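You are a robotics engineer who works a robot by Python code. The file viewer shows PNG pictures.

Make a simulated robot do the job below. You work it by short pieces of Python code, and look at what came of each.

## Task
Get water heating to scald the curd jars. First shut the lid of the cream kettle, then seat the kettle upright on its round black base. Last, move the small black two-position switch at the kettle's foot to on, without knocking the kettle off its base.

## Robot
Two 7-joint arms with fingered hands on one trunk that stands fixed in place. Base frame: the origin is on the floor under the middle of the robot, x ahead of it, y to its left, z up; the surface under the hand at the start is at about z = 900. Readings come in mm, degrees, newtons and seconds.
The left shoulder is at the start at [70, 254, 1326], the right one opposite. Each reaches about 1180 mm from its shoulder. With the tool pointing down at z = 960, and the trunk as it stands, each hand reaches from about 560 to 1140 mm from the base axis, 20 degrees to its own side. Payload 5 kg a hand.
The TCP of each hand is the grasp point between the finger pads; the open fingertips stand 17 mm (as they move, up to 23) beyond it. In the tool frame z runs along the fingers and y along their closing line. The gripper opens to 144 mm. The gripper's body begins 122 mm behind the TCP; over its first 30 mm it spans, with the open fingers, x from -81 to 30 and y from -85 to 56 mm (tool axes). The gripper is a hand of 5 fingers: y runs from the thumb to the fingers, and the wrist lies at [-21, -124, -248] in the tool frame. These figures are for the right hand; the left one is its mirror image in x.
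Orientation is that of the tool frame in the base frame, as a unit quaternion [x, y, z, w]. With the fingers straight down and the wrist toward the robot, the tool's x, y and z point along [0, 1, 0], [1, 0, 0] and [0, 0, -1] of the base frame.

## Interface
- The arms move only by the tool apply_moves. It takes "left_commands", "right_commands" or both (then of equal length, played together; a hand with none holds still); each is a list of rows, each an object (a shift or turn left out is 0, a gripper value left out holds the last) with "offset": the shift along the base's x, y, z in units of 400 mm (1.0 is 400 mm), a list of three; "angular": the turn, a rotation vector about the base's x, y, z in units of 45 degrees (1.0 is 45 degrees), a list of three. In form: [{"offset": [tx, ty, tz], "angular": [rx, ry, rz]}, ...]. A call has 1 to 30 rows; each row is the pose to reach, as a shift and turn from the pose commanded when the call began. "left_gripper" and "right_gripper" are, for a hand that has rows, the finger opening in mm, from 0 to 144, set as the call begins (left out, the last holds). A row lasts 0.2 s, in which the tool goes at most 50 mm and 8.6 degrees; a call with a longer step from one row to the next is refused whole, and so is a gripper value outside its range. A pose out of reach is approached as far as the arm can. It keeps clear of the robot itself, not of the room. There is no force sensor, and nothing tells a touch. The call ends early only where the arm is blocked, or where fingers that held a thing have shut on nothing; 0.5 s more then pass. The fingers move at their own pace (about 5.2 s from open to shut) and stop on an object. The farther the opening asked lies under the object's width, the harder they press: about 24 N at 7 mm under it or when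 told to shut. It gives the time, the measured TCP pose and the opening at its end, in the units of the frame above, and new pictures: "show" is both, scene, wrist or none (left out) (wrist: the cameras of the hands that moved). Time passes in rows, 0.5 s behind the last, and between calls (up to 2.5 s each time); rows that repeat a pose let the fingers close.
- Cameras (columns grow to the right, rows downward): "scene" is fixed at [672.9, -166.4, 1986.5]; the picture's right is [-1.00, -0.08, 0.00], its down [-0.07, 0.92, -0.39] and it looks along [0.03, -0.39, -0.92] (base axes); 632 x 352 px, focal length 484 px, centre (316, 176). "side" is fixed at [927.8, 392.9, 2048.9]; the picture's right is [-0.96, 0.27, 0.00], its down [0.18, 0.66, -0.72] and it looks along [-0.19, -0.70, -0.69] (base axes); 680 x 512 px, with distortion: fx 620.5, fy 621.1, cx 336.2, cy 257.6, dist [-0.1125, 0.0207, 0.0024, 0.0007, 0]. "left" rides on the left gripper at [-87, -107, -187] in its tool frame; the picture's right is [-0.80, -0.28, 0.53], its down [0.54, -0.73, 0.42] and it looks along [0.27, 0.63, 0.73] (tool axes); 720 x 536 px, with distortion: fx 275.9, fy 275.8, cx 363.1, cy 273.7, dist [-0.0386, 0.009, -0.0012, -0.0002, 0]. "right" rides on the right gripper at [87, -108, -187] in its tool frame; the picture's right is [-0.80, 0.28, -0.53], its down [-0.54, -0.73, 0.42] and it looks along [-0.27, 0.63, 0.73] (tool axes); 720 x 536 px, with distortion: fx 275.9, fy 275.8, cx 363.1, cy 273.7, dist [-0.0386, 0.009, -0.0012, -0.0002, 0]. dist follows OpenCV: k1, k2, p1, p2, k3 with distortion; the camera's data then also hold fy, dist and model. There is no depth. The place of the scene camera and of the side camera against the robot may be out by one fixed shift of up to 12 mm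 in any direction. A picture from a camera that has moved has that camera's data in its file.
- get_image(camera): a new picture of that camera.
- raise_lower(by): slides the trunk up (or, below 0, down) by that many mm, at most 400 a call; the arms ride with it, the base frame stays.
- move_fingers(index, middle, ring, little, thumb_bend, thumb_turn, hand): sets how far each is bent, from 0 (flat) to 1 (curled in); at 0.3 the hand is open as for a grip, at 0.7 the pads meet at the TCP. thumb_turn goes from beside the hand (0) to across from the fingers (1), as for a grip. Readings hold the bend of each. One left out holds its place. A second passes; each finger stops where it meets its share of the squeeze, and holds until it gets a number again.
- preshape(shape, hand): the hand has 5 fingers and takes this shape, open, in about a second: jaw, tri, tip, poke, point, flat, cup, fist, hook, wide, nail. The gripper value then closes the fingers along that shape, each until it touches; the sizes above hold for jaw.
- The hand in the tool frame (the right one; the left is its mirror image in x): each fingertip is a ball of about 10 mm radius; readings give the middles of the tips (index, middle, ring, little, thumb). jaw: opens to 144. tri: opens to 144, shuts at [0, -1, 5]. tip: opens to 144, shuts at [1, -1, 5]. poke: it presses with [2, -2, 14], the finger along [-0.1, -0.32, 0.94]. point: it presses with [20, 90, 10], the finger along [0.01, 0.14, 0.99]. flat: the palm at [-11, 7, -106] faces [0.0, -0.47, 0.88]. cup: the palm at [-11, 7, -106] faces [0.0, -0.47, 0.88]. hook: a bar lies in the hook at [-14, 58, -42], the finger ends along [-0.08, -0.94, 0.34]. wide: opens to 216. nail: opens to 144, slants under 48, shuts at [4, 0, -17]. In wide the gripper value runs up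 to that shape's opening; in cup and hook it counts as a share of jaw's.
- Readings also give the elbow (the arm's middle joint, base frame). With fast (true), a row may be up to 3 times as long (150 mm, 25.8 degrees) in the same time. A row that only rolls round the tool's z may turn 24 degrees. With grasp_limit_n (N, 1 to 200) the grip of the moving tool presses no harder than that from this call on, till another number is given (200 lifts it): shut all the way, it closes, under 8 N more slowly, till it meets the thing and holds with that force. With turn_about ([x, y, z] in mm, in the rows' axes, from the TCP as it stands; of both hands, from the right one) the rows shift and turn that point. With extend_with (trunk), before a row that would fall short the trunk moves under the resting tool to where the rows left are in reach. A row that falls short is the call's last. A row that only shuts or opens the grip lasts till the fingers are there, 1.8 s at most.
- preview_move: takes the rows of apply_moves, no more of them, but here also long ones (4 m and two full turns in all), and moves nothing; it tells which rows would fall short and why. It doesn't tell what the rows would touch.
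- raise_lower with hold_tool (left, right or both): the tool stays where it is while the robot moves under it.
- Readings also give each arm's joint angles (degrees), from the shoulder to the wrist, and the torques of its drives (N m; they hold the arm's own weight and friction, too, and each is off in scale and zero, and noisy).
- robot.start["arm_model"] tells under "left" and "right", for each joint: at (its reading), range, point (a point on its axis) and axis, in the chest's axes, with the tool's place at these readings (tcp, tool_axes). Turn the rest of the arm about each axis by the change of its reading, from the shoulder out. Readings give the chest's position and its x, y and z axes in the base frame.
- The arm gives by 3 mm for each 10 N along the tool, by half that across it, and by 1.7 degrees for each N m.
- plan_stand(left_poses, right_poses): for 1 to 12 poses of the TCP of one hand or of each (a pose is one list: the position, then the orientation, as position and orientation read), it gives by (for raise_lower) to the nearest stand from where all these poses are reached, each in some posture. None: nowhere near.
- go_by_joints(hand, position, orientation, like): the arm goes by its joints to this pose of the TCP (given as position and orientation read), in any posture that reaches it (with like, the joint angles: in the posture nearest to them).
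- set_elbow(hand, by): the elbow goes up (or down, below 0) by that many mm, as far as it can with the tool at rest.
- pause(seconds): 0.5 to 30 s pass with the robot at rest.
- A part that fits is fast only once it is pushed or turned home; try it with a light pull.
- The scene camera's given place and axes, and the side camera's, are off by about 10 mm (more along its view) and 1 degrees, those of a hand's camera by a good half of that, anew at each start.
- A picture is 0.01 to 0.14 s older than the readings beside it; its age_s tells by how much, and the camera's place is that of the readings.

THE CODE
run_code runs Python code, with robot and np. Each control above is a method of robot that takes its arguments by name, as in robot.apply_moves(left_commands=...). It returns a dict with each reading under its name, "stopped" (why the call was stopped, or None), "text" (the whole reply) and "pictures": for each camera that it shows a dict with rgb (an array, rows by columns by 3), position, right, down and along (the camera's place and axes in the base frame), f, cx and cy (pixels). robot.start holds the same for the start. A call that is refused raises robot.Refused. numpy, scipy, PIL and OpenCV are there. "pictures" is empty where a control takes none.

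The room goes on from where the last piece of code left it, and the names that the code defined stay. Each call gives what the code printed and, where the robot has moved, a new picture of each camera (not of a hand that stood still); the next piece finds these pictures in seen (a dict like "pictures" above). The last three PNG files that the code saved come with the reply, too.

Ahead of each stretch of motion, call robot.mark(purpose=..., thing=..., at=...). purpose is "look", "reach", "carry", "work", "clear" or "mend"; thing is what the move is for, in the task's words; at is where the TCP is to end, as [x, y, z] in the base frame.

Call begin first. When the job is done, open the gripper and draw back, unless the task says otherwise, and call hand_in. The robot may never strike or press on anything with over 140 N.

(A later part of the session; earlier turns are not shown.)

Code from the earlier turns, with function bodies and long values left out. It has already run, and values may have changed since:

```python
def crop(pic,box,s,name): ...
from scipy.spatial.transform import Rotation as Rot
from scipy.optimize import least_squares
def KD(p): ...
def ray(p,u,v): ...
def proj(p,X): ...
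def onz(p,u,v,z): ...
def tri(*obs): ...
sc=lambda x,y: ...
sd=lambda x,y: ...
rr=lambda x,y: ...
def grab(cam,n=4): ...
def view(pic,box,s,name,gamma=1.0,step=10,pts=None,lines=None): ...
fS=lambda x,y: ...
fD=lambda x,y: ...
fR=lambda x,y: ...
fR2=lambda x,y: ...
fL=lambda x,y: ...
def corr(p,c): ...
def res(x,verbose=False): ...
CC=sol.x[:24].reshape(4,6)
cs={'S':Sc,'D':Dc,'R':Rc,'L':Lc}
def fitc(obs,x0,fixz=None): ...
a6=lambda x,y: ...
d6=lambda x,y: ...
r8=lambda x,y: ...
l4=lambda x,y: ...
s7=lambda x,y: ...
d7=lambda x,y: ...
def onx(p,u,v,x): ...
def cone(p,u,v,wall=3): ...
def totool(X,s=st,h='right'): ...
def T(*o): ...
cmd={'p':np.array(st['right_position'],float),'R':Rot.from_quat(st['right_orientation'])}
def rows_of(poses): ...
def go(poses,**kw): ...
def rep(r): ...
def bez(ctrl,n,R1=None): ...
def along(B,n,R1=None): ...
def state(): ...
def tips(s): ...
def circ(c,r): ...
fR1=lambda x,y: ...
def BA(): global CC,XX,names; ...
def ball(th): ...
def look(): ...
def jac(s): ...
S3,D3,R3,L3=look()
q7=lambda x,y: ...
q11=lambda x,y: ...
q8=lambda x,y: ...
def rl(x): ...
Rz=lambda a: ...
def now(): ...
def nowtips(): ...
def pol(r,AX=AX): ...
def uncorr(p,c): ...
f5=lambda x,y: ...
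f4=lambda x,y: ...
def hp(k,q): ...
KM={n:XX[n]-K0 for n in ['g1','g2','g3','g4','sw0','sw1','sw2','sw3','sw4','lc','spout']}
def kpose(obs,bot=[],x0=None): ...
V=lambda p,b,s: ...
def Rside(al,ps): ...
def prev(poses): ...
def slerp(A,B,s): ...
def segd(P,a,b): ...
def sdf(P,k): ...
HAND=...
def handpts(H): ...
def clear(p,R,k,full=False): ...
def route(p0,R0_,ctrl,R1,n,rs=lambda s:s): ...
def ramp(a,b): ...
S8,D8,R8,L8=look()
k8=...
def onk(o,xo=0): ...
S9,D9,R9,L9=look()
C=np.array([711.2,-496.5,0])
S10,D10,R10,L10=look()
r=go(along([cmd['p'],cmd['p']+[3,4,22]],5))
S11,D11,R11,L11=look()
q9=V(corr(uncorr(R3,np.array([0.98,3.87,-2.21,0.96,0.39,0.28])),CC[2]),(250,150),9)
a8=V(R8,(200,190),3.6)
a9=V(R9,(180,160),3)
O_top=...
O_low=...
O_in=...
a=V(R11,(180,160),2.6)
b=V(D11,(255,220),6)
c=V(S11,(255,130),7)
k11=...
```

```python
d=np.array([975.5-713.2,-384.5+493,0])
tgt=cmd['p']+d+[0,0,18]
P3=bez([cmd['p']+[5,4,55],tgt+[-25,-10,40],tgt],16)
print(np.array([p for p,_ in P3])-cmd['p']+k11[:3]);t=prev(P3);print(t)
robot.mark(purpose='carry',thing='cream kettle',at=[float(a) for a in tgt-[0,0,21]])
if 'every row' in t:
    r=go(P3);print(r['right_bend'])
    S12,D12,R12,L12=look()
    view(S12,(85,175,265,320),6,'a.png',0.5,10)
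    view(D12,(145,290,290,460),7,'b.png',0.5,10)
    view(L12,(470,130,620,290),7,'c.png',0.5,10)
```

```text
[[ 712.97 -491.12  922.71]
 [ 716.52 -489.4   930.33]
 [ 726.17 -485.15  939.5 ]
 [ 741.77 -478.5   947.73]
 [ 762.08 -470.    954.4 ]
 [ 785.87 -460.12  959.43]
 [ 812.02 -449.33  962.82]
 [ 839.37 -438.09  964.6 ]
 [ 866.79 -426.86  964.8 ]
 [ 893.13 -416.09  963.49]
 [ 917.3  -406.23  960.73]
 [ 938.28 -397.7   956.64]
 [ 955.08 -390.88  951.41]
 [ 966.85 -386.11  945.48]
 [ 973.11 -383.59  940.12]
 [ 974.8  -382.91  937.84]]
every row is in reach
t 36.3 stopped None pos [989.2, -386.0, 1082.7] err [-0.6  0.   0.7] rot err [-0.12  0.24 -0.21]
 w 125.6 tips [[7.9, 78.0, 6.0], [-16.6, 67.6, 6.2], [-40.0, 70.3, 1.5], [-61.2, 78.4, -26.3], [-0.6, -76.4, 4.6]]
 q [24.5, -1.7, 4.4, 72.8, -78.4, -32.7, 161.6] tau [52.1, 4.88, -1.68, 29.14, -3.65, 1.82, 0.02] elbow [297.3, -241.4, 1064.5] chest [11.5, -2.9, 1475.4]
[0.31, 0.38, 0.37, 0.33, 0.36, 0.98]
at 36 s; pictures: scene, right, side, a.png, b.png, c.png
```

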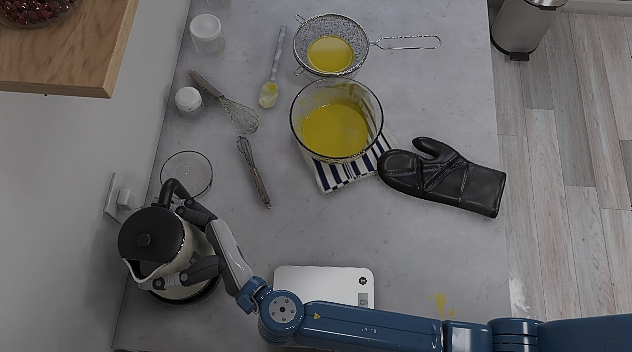

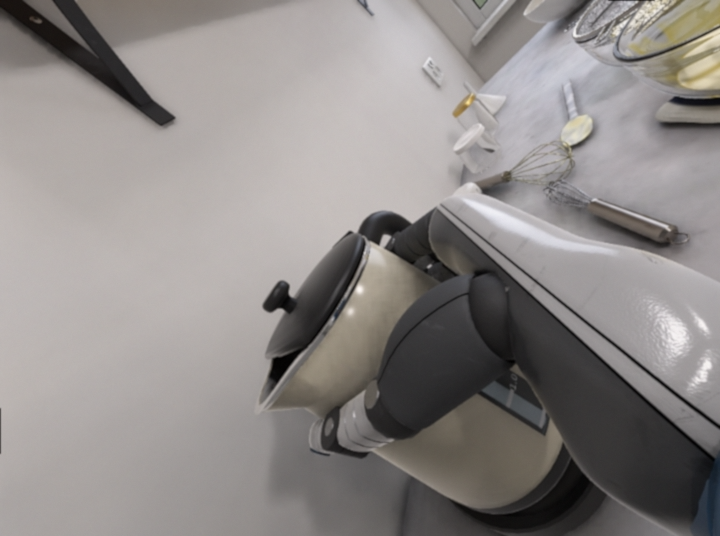

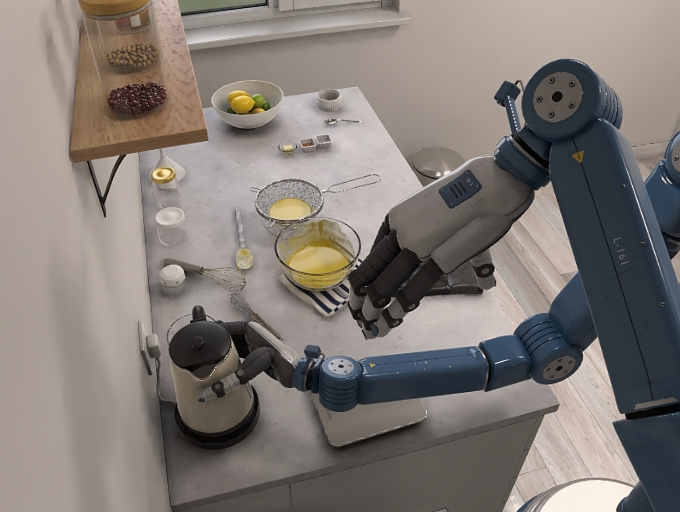

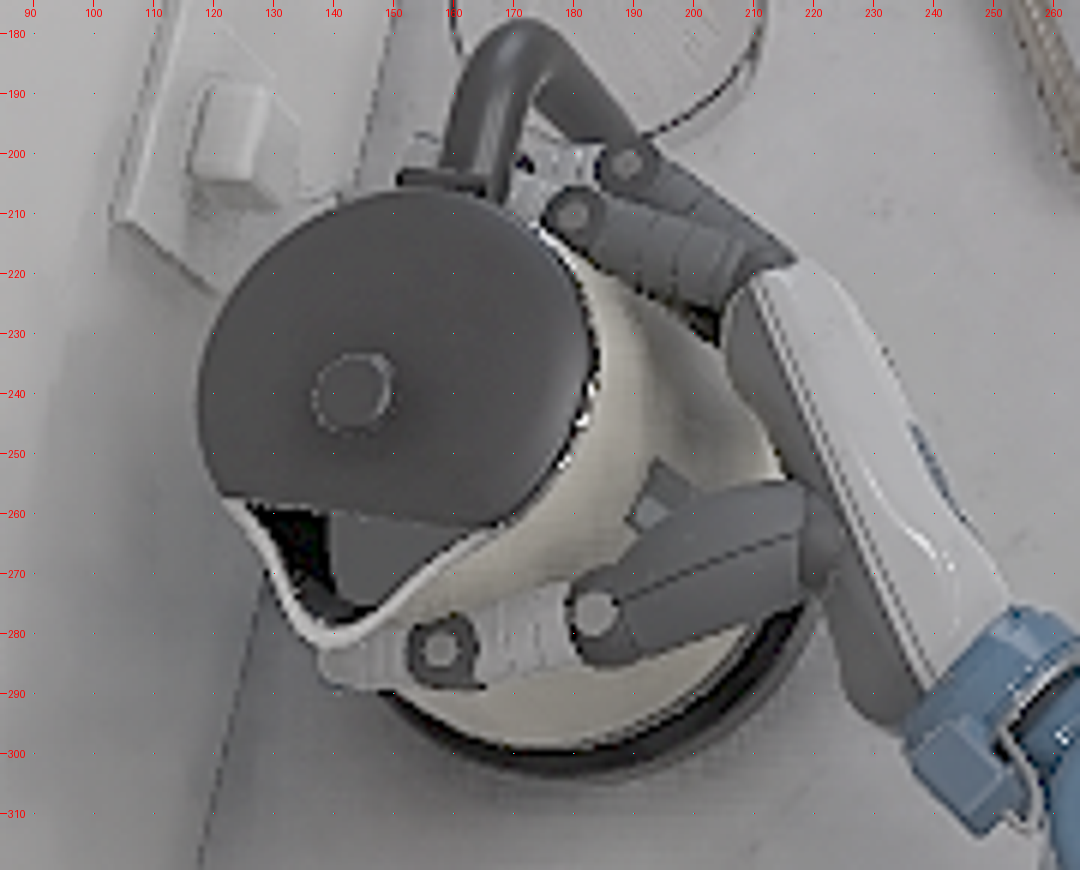

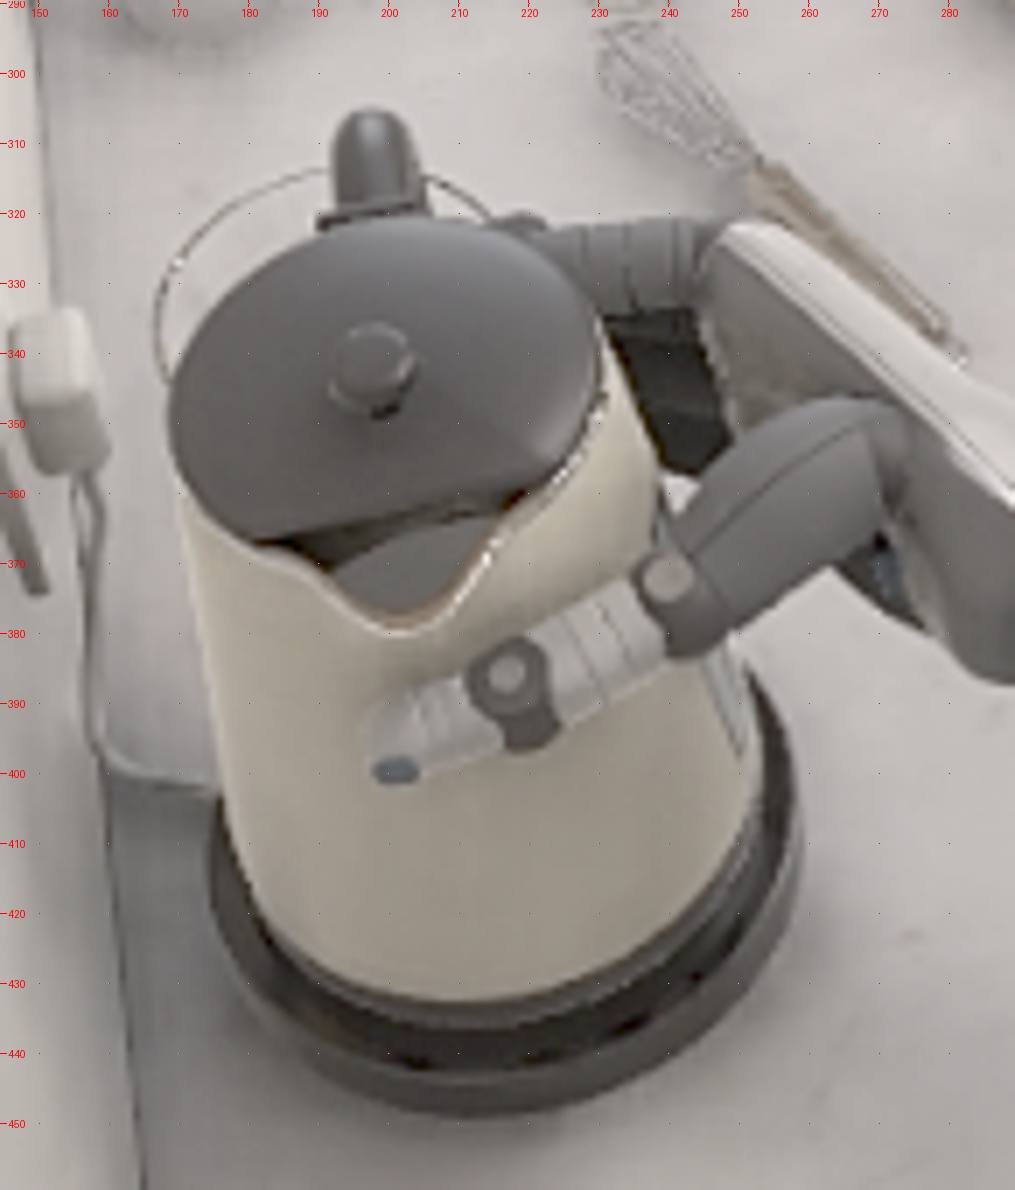

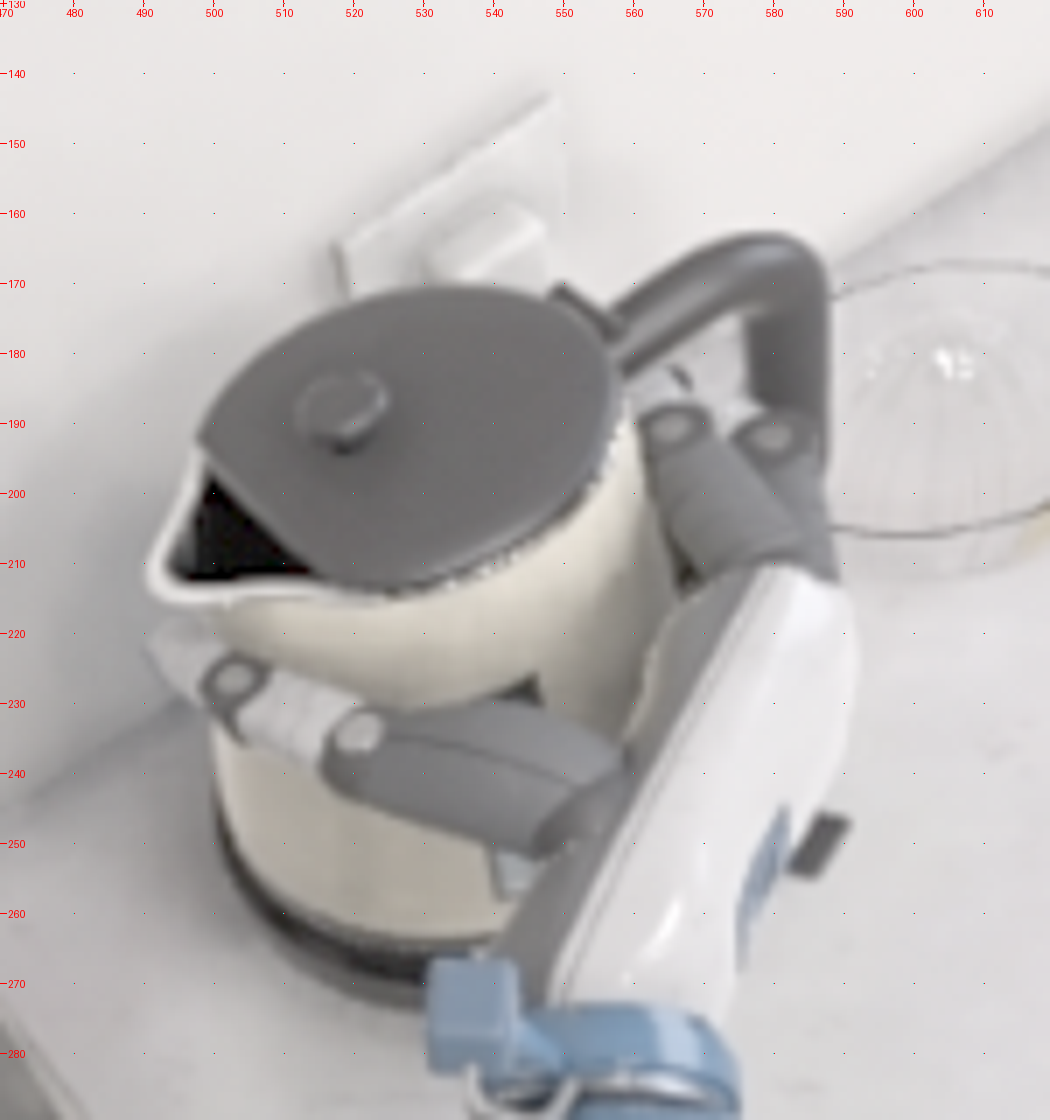

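```python
r12=r
c=V(S12,(85,175),6);b=V(D12,(145,290),7);l=V(L12,(470,130),7)
k12=kpose([('spout',*c(335,628)),('lc',*c(221,493)),('g1',*c(624,514)),('g2',*c(657,457)),('spout',*b(398,618)),('lc',*b(250,541)),('g3',*b(742,757))],
[c(540,752),c(440,728),c(650,728),c(725,670),c(752,635),b(470,1028),b(350,1008),b(280,955),b(600,1000),b(700,925),b(755,825)],np.r_[975,-384,938,0,0,-3])
for O,z in ((O_top,924),(O_low,900),(O_in,917)):
    O=[o for o in O if o[0] in ('S','D')] 
    print(fitc(O,[975,-383,915,85],z),fitc(O,[975,-383,915,85])[0])
view(R12,(380,380,640,536),4,'a.png',0.5,10,lines=[circ([975.5,-384.5,924],89),circ(k12[:3]+[0,0,2],77.6)])
view(cs['S'],(125,205,245,320),7,'b.png',0.45,10,lines=[circ([k12[0],k12[1],917],77.6)])
view(cs['D'],(160,355,280,465),7,'c.png',0.45,10,lines=[circ([k12[0],k12[1],917],77.6)])
```

```text
kettle [ 973.75 -379.43  936.29    1.44    1.72   -0.73] res [ 0.1 -0.   0.1  0.7  0.   0.5 -0.7 -1.1  1.7 -0.1 -1.7 -0.6 -1.   3.5 -0.3  0.9 -0.2 -0.4 -0.3 -0.5  0.3  0.4  0.3  0.2  0.4]
(array([ 975.6, -386.4,  924. ,   89.8]), array([ 0.5, -0. ,  0.4,  0.6,  0.3, -1.3, -0.1, -0.5,  0.3])) [ 975.6 -386.3  924.2   89.8]
(array([ 974.4, -386.7,  900. ,   88.5]), array([ 0.2, -0.1, -0.3, -2.4, -0. ,  0.5,  2.2])) [ 975.  -383.7  910.6   91. ]
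(array([ 974.9, -386.8,  917. ,   79.5]), array([-0. , -1.3,  1.8, -0.5, -0. , -0.5,  0.3, -1.6,  0. ,  1. ,  0.9])) [ 974.3 -385.8  920.1   79. ]
at 36 s; pictures: a.png, b.png, c.png
```

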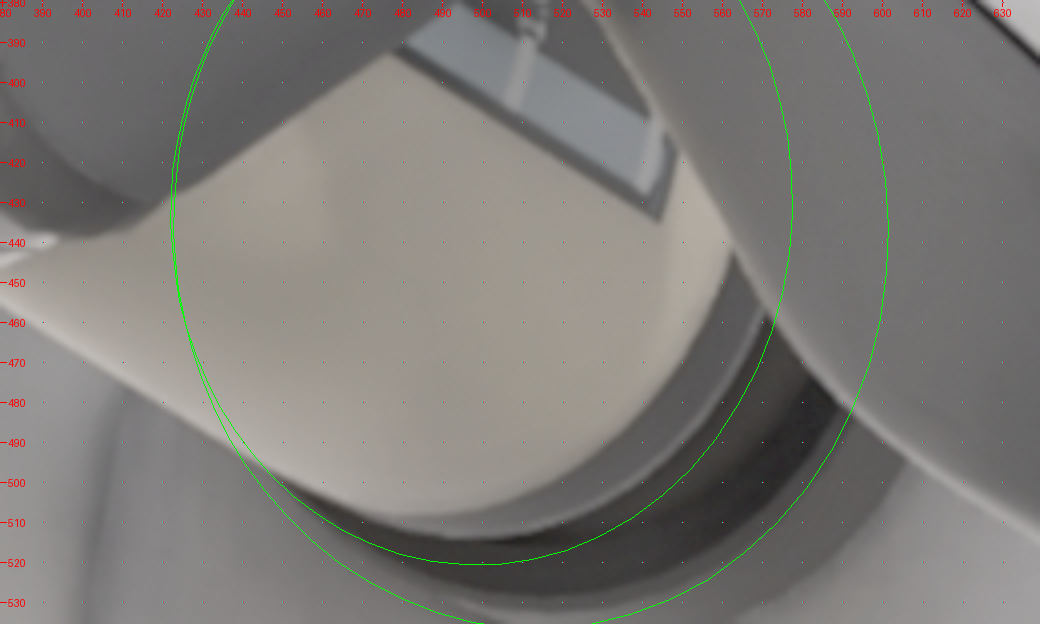

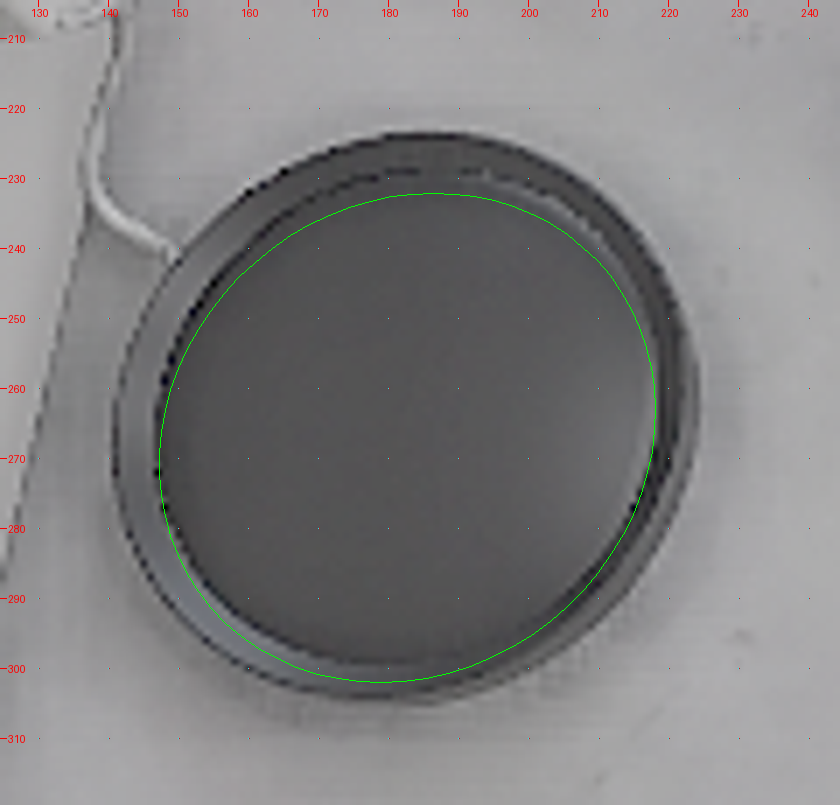

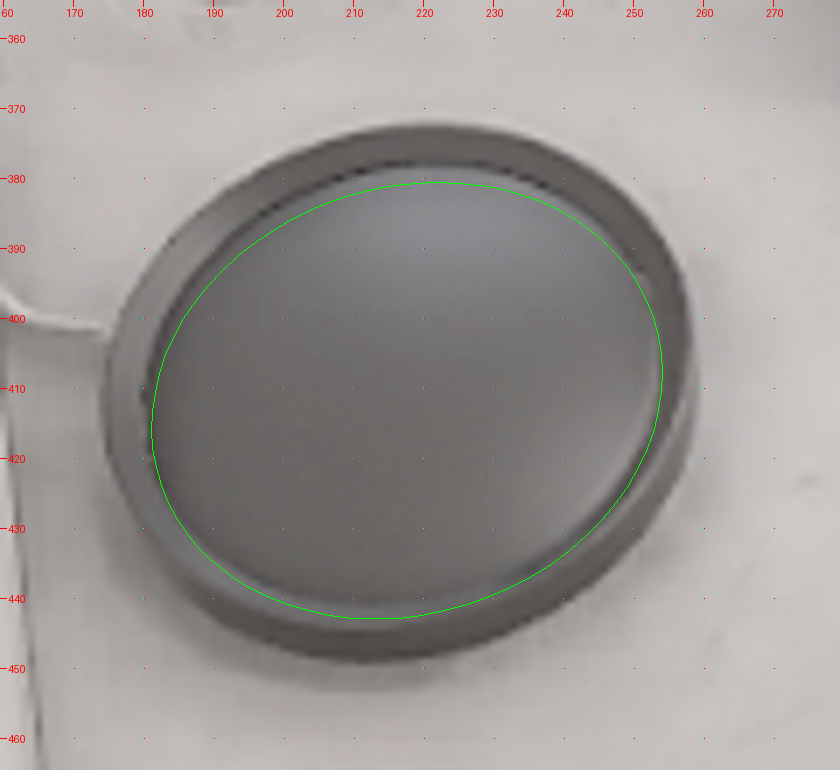

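```python
from scipy.ndimage import map_coordinates
def edges(p,c,rad,azs,sign,w=3.0):
    g=p['rgb'].astype(float).mean(2);out=[]
    for az in azs:
        t=np.radians([az-1,az,az+1]);U=proj(p,np.stack([c[0]+rad*np.cos(t),c[1]+rad*np.sin(t),0*t+c[2]],1))
        tg=U[2]-U[0];n=np.array([tg[1],-tg[0]]);n/=np.linalg.norm(n)
        if n@(U[1]-proj(p,c)[0])<0:n=-n
        s=np.arange(-w,w+.01,.1);Q=U[1]+s[:,None]*n
        v=map_coordinates(g,[Q[:,1],Q[:,0]],order=3,mode='nearest');dv=np.gradient(v)*sign
        i=np.argmax(dv)
        if 2<i<len(s)-3: out.append((p,*Q[i]))
    return out
def fit2(obs,x0,fix={}):
    def f(x):
        x=x.copy()
        for i,v in fix.items():x[i]=v
        return [np.linalg.norm(onz(p,u,v,x[2])[:2]-x[:2])-x[3] for p,u,v in obs]
    s=least_squares(f,x0,loss='soft_l1',f_scale=.5)
    for i,v in fix.items():s.x[i]=v
    return s.x.round(1),round(float(np.median(np.abs(s.fun))),2),len(obs)
c0=[711,-497,912]
oS=edges(S8,c0,79.5,range(10,125,4),-1);oD=edges(D8,c0,79.5,range(10,140,4),-1);oR=edges(R10,c0,79.5,range(112,160,3),-1,5)
print('table ring',fit2(oS+oD+oR,c0+[79]),fit2(oS+oD,c0+[79]),fit2(oS,c0+[79],{2:912,3:79.5}),fit2(oD,c0+[79],{2:912,3:79.5}),fit2(oR,c0+[79],{2:912,3:79.5}))
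c1=[975,-383,948]
oS=edges(S12,c1,79.5,range(70,155,4),-1);oD=edges(D12,c1,79.5,range(20,170,4),-1);oR=edges(R12,c1,79.5,range(112,160,3),-1,6)
print('held ring',fit2(oS+oD+oR,c1+[79],{3:79.5}),fit2(oS+oD,c1+[79],{3:79.5}),fit2(oS,c1+[79],{2:948,3:79.5}),fit2(oD,c1+[79],{2:948,3:79.5}),fit2(oR,c1+[79],{2:948,3:79.5}))
az=list(range(-60,36,5))+list(range(140,240,5))
for nm,(s_,d_,cc) in dict(table=(S8,D8,[711,-497,1097]),held=(S12,D12,[978,-384,1133])).items():
    oS=edges(s_,cc,58.5,az,1);oD=edges(d_,cc,58.5,az,1)
    print(nm,'lid',fit2(oS+oD,cc+[58]),fit2(oS,cc+[58],{2:cc[2]}),fit2(oD,cc+[58],{2:cc[2]}))
```

```text
table ring (array([ 711.1, -498.3,  917.1,   80.9]), 0.49, 78) (array([ 712.4, -495.9,  917.5,   78.6]), 0.22, 62) (array([ 712.5, -498.1,  912. ,   79.5]), 0.29, 29) (array([ 711.3, -500.8,  912. ,   79.5]), 0.21, 33) (array([ 713.4, -496.6,  912. ,   79.5]), 0.08, 16)
held ring (array([ 973.5, -381.7,  956.8,   79.5]), 0.42, 69) (array([ 973.8, -381.9,  956.8,   79.5]), 0.39, 60) (array([ 976.9, -382.9,  948. ,   79.5]), 0.24, 22) (array([ 973.9, -387.3,  948. ,   79.5]), 0.24, 38) (array([ 970. , -383.7,  948. ,   79.5]), 0.04, 9)
table lid (array([ 711.8, -496.1, 1097.5,   58.9]), 0.34, 76) (array([ 711.8, -496.3, 1097. ,   58.8]), 0.24, 39) (array([ 711.7, -496.7, 1097. ,   59.1]), 0.61, 37)
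held lid (array([ 976.4, -381. , 1137.5,   58.9]), 0.48, 77) (array([ 978.3, -382.7, 1133. ,   59.1]), 0.25, 39) (array([ 976.6, -384.6, 1133. ,   59.1]), 0.29, 38)
at 36 s; pictures: none, as the robot has not moved
```

```python
tgt=cmd['p']+[-0.8,-4.8,-23]
Rn=Rot.from_euler('y',-0.9,degrees=True)*cmd['R']
robot.mark(purpose='carry',thing='cream kettle',at=[float(a) for a in tgt])
r=go(route(cmd['p'],cmd['R'],[cmd['p']+[-0.8,-4.8,-4],tgt+[0,0,14],tgt],Rn,7,ramp(0,.6)));print(r['right_bend'])
J,_=jac(r);dt=np.array(r['right_joint torques'])-r12['right_joint torques']
print('dF',np.linalg.lstsq(J[:,:3],dt,rcond=None)[0])
S13,D13,R13,L13=look()
def locate(S_,D_,z):
    c1=[975,-386,z+17.5];oS=edges(S_,c1,78.6,range(70,155,4),-1);oD=edges(D_,c1,78.6,range(20,170,4),-1)
    print('ring',fit2(oS+oD,c1+[79],{3:78.6}))
    cc=[975,-386,z+197.5];print('lid',fit2(edges(S_,cc,58.5,az,1)+edges(D_,cc,58.5,az,1),cc+[58]))
locate(S13,D13,919)
view(S13,(85,175,265,320),6,'a.png',0.5,10)
view(D13,(145,290,290,460),7,'b.png',0.5,10)
view(R13,(380,380,640,536),4,'c.png',0.5,10)
```

```text
t 38.1 stopped None pos [987.8, -390.3, 1062.7] err [-1.2  0.5  3.7] rot err [-0.35  0.41 -0.13]
 w 125.9 tips [[7.9, 78.0, 6.0], [-16.6, 67.6, 6.2], [-39.7, 68.8, 1.2], [-61.2, 78.4, -26.3], [-0.2, -75.7, 3.7]]
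 q [24.4, -0.4, 3.3, 69.5, -83.0, -32.7, 169.0] tau [51.69, 5.68, -0.69, 27.96, -3.51, 0.76, 0.06] elbow [296.6, -249.9, 1064.8] chest [11.3, -1.3, 1475.5]
[0.31, 0.38, 0.37, 0.33, 0.36, 0.98]
dF [ 1.98 -1.78 -1.5 ]
ring (array([ 974.7, -385.7,  935.7,   78.6]), 0.18, 60)
lid (array([ 974.8, -386.3, 1117.9,   59. ]), 0.51, 77)
at 38 s; pictures: scene, right, side, a.png, b.png, c.png
```

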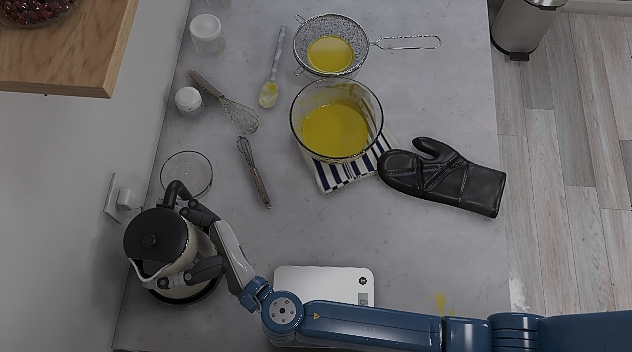

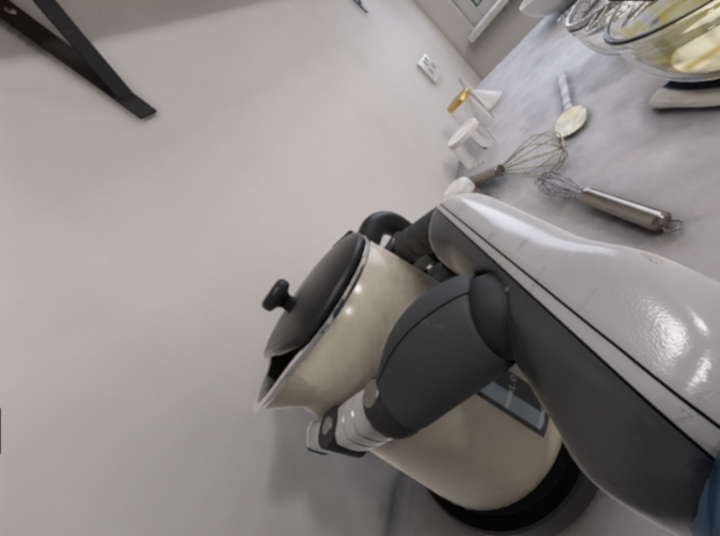

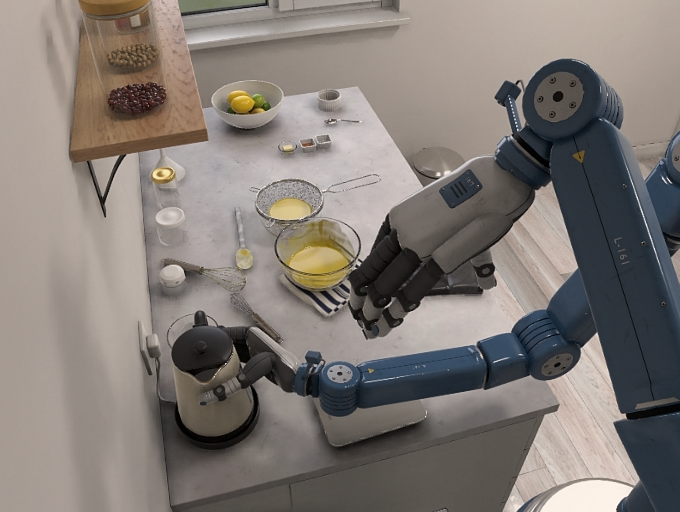

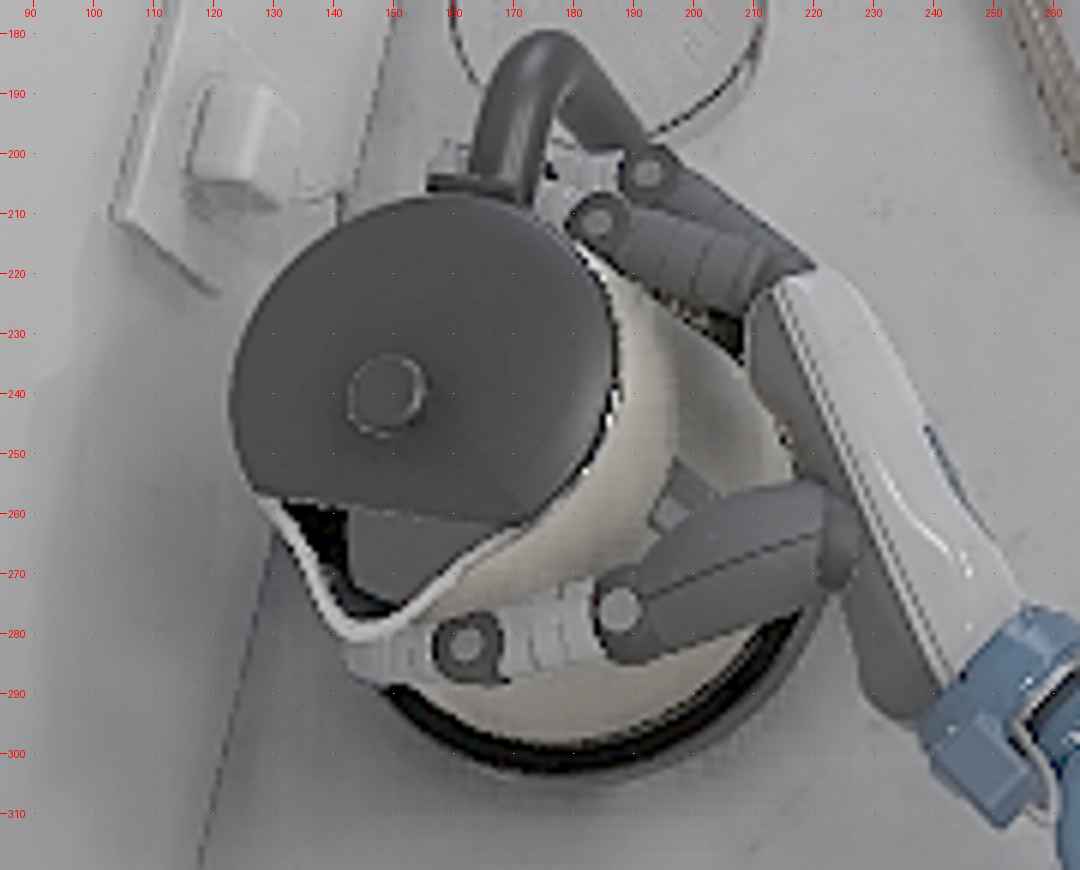

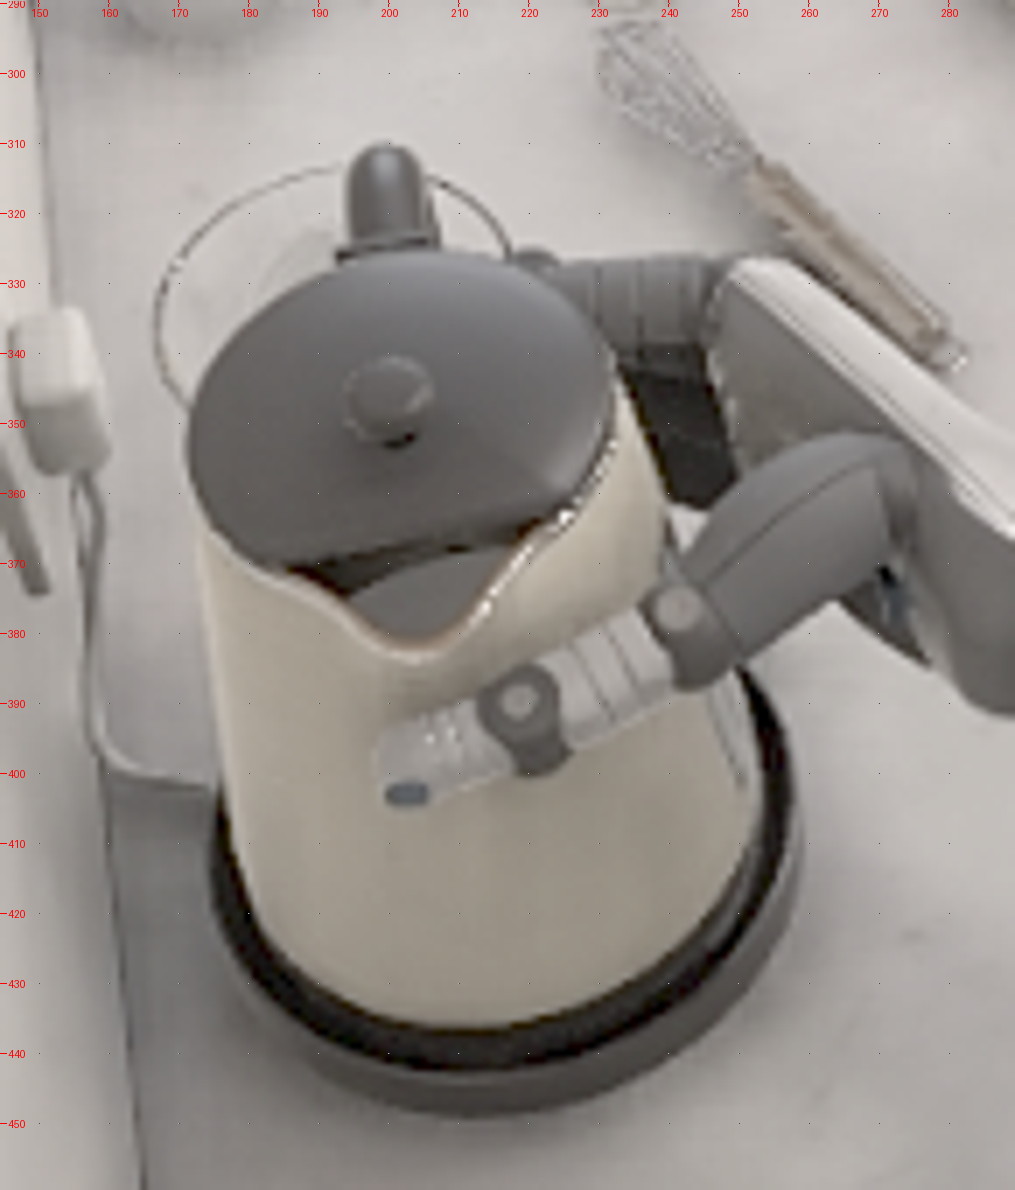

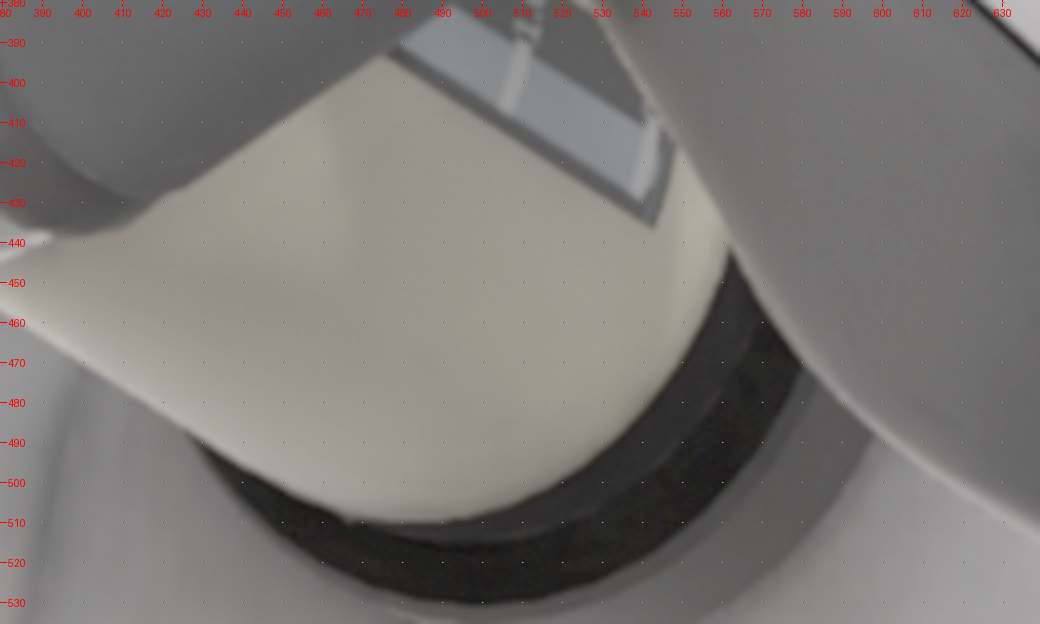

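```python
r13=r
tgt=cmd['p']+[0,0,-6]
print(prev([(tgt,cmd['R'])]))
robot.mark(purpose='carry',thing='cream kettle',at=[float(a) for a in tgt])
r=go(along([cmd['p'],tgt],3));print(r['right_bend'])
J,_=jac(r);dt=np.array(r['right_joint torques'])-r12['right_joint torques']
print('dF',np.linalg.lstsq(J[:,:3],dt,rcond=None)[0])
S14,D14,R14,L14=look()
locate(S14,D14,916)
view(R14,(380,380,640,536),4,'c.png',0.5,10)
```

```text
every row is in reach
t 39.3 stopped None pos [988.8, -388.7, 1059.3] err [-0.2  2.1  6.3] rot err [-0.75  0.32 -0.2 ]
 w 126.5 tips [[10.4, 77.7, 6.6], [-15.9, 68.4, 6.6], [-39.5, 71.0, 0.5], [-61.2, 78.4, -26.3], [0.9, -75.1, 4.8]]
 q [24.6, -0.6, 3.5, 68.4, -85.0, -32.4, 170.6] tau [38.27, 4.86, 0.38, 17.62, -1.71, 0.16, -0.24] elbow [298.2, -252.4, 1065.7] chest [8.3, -0.7, 1475.7]
[0.31, 0.38, 0.37, 0.33, 0.35, 0.97]
dF [  2.88  -2.74 -16.5 ]
ring (array([ 975.6, -386.4,  933.5,   78.6]), 0.22, 60)
lid (array([ 974.3, -384.6, 1116.7,   59.4]), 0.67, 78)
at 39 s; pictures: scene, side, c.png
```

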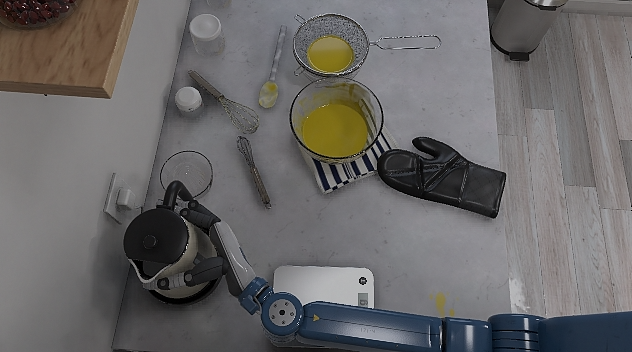

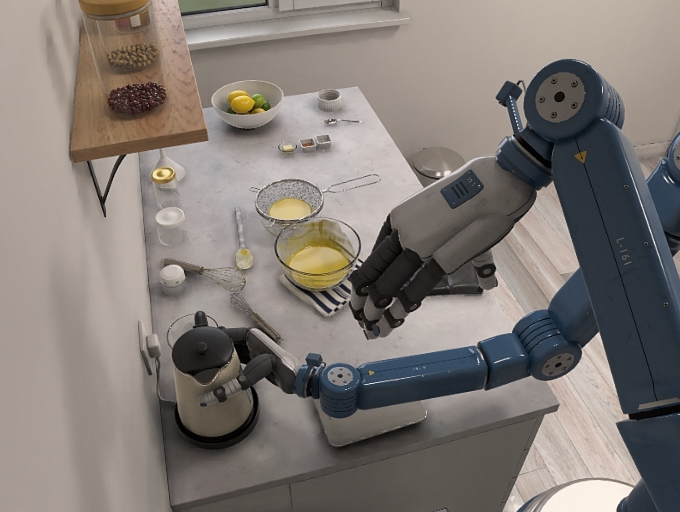

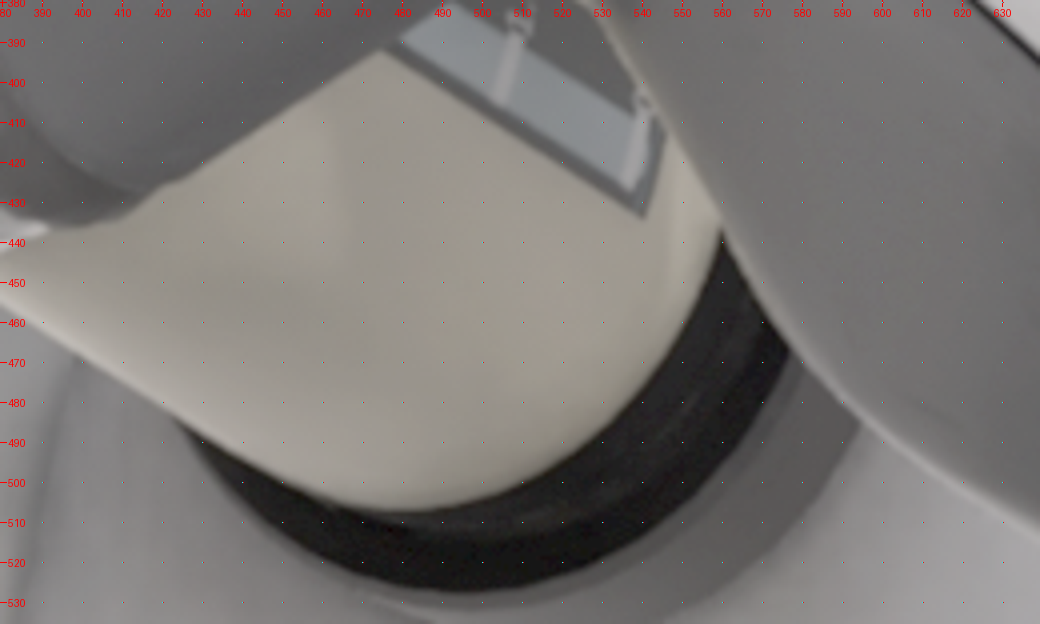

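```python
r14=r
kb=np.array([975,-386,917,0,0,-2.])
SW=kb[:3]+Rz(-2).apply((KM['sw1']+KM['sw2']+KM['sw3']+KM['sw4'])/4);print(SW)
RW=Rside(35,80);PT=np.array([20,90,10.])
HV=SW+[-4,-2,48]-RW.apply(PT)
HAND['index']=([(16,42,-91),(12,62.6,-49),(10,74,-17.5),(9,81,4.5)],[13,11,10.5,9.5])
HAND['thumb']=([(5,-38,-130),(5,-50,-95),(4,-63.5,-70.6),(1,-76.6,-24.4),(0,-83,3)],[24,23,14,13,10])
HAND['little']=([(-60,50,-100),(-61,86,-80),(-62,92,-48),(-61,80,-26)],[13,11,10.5,9.5])
HP=handpts(HAND)
P4=route(cmd['p'],cmd['R'],[cmd['p']+[-90,2,0],[850,-388,1058],[815,-382,1045],HV],RW,21,ramp(0.33,0.98))
pp,RR=cmd['p'],cmd['R']
for p,R in P4:
    print(p.round(),round(np.degrees((R*RR.inv()).magnitude()),1),[clear(p,R,kb)[i] for i in (0,1,3)]);RR=R
print(prev(P4+[(HV-[0,0,65],RW)]))
```

```text
[ 877.42 -438.18  937.94]
[ 983. -391. 1053.] 0.0 [(-5.0, 'thumb'), (7.7, 'ring'), (71.0, 'wrist')]
[ 976. -391. 1053.] 0.0 [(-2.7, 'thumb'), (8.5, 'middle'), (71.0, 'wrist')]
[ 968. -390. 1053.] 0.0 [(0.4, 'thumb'), (10.9, 'middle'), (71.0, 'wrist')]
[ 959. -390. 1053.] 0.0 [(3.8, 'thumb'), (15.2, 'index'), (71.0, 'wrist')]
[ 949. -390. 1053.] 0.0 [(7.6, 'thumb'), (17.2, 'index'), (71.0, 'wrist')]
[ 938. -390. 1053.] 0.0 [(12.0, 'thumb'), (22.1, 'index'), (71.0, 'wrist')]
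[ 926. -389. 1053.] 0.3 [(17.9, 'middle'), (29.4, 'index'), (72.0, 'wrist')]
[ 914. -389. 1053.] 4.2 [(23.3, 'middle'), (36.1, 'index'), (86.0, 'palm3')]
[ 901. -388. 1053.] 5.0 [(28.2, 'index'), (43.6, 'index'), (92.0, 'little')]
[ 888. -388. 1053.] 5.8 [(32.9, 'index'), (51.5, 'index'), (97.0, 'little')]
[ 875. -387. 1052.] 6.5 [(37.6, 'index'), (59.8, 'index'), (102.0, 'little')]
[ 862. -386. 1050.] 7.0 [(41.9, 'index'), (68.1, 'index'), (107.0, 'little')]
[ 850. -386. 1047.] 7.4 [(45.7, 'index'), (76.5, 'index'), (111.0, 'little')]
[ 838. -384. 1042.] 7.5 [(48.7, 'index'), (84.9, 'index'), (112.0, 'ring')]
[ 828. -383. 1036.] 7.5 [(50.7, 'index'), (93.1, 'index'), (109.0, 'ring')]
[ 820. -382. 1028.] 7.2 [(51.3, 'index'), (100.4, 'index'), (104.0, 'ring')]
[ 815. -381. 1020.] 6.8 [(50.9, 'index'), (104.3, 'index'), (98.0, 'ring')]
[ 810. -380. 1012.] 6.2 [(49.7, 'index'), (106.2, 'index'), (92.0, 'ring')]
[ 807. -380. 1004.] 5.4 [(48.2, 'index'), (102.7, 'index'), (86.0, 'ring')]
[ 806. -379.  998.] 4.6 [(46.7, 'index'), (99.9, 'index'), (81.0, 'middle')]
[ 804. -379.  992.] 2.3 [(46.0, 'index'), (98.5, 'index'), (75.0, 'middle')]
every row is in reach
at 39 s; pictures: scene, side
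```

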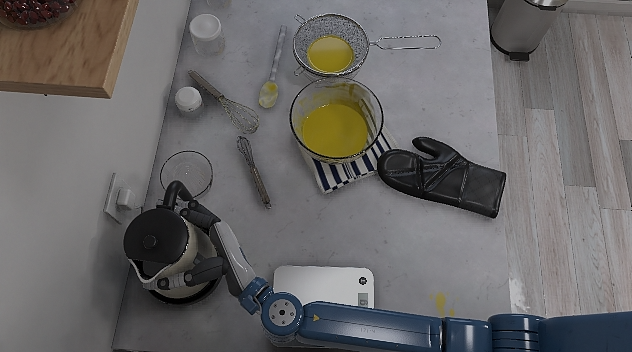

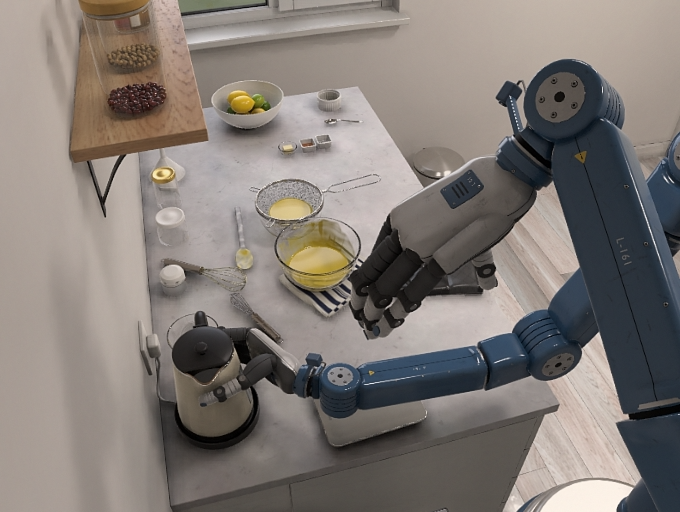

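```python
robot.mark(purpose='clear',thing='cream kettle',at=[914.,-389.,1053.])
r=robot.move_fingers(index=0.24,middle=0.3,ring=0.29,little=0.27,thumb_bend=0.2,hand='right');rep(r);print(r['right_bend'])
ft=np.array(r['right_fingertips'])
if ft[1,1]>78 and ft[2,1]>78 and ft[4,1]<-84:
    robot.mark(purpose='reach',thing="switch at the kettle's foot",at=[float(a) for a in HV])
    r=go(P4)
    r=robot.preshape(shape='point',hand='right');rep(r);print(tips(r))
    S15,D15,R15,L15=look()
    locate(S15,D15,917)
    view(S15,(110,175,290,320),6,'a.png',0.5,10,pts=np.r_[tips(r),[SW]])
    view(D15,(160,300,330,460),6,'b.png',0.5,10,pts=np.r_[tips(r),[SW]])
    view(R15,(260,150,460,340),5,'c.png',0.5,10,pts=np.r_[tips(r),[SW]])
```

```text
t 40.6 stopped None pos [987.7, -390.9, 1056.7] err [-1.3 -0.1  3.7] rot err [-0.18  0.17 -0.13]
 w 172.9 tips [[9.7, 92.8, 0.3], [-16.1, 82.0, 4.8], [-39.6, 86.6, -0.2], [-61.9, 79.7, -26.8], [-5.0, -93.7, -2.1]]
 q [24.6, -0.5, 3.4, 67.9, -85.5, -32.5, 171.9] tau [40.99, 3.29, 0.42, 20.02, -2.25, 0.5, -0.23] elbow [296.3, -255.4, 1063.0] chest [8.6, -1.3, 1476.3]
[0.24, 0.3, 0.28, 0.31, 0.28, 0.99]
t 45.7 stopped None pos [804.1, -379.6, 994.4] err [-0.14 -0.85  2.08] rot err [ 0.09  0.04 -0.05]
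 w 172.2 tips [[9.7, 92.8, 0.3], [-16.1, 82.0, 4.8], [-38.9, 86.9, -1.3], [-61.9, 79.7, -26.8], [-5.0, -93.7, -2.1]]
 q [25.3, 25.1, -18.3, 97.0, -0.9, -92.3, 72.1] tau [37.42, 12.3, 12.98, 15.02, -2.25, 1.3, -0.07] elbow [283.7, -443.3, 1101.6] chest [9.2, -2.7, 1474.7]
t 47.3 stopped None pos [804.2, -379.6, 994.4] err [-0.04 -0.85  2.08] rot err [ 0.09  0.04 -0.05]
 w 0.2 tips [[18.3, 86.0, 2.3], [-13.6, -10.5, -79.6], [-36.0, -15.5, -83.0], [-53.2, -15.9, -88.8], [27.2, 52.5, -35.0]]
 q [25.3, 25.1, -18.3, 96.9, -1.0, -92.3, 72.1] tau [36.32, 12.48, 10.91, 14.46, -2.02, 1.29, 0.02] elbow [282.7, -440.7, 1098.7] chest [9.0, -2.7, 1474.8]
[[ 868.57 -439.54  995.17]
 [ 775.93 -386.7  1070.44]
 [ 754.5  -395.58 1069.9 ]
 [ 739.57 -405.53 1072.62]
 [ 851.28 -410.83 1033.51]]
ring (array([ 975.5, -386.4,  933.5,   78.6]), 0.25, 60)
lid (array([ 974.6, -385. , 1115.8,   59.3]), 0.56, 80)
at 47 s; pictures: scene, right, side, a.png, b.png, c.png
```

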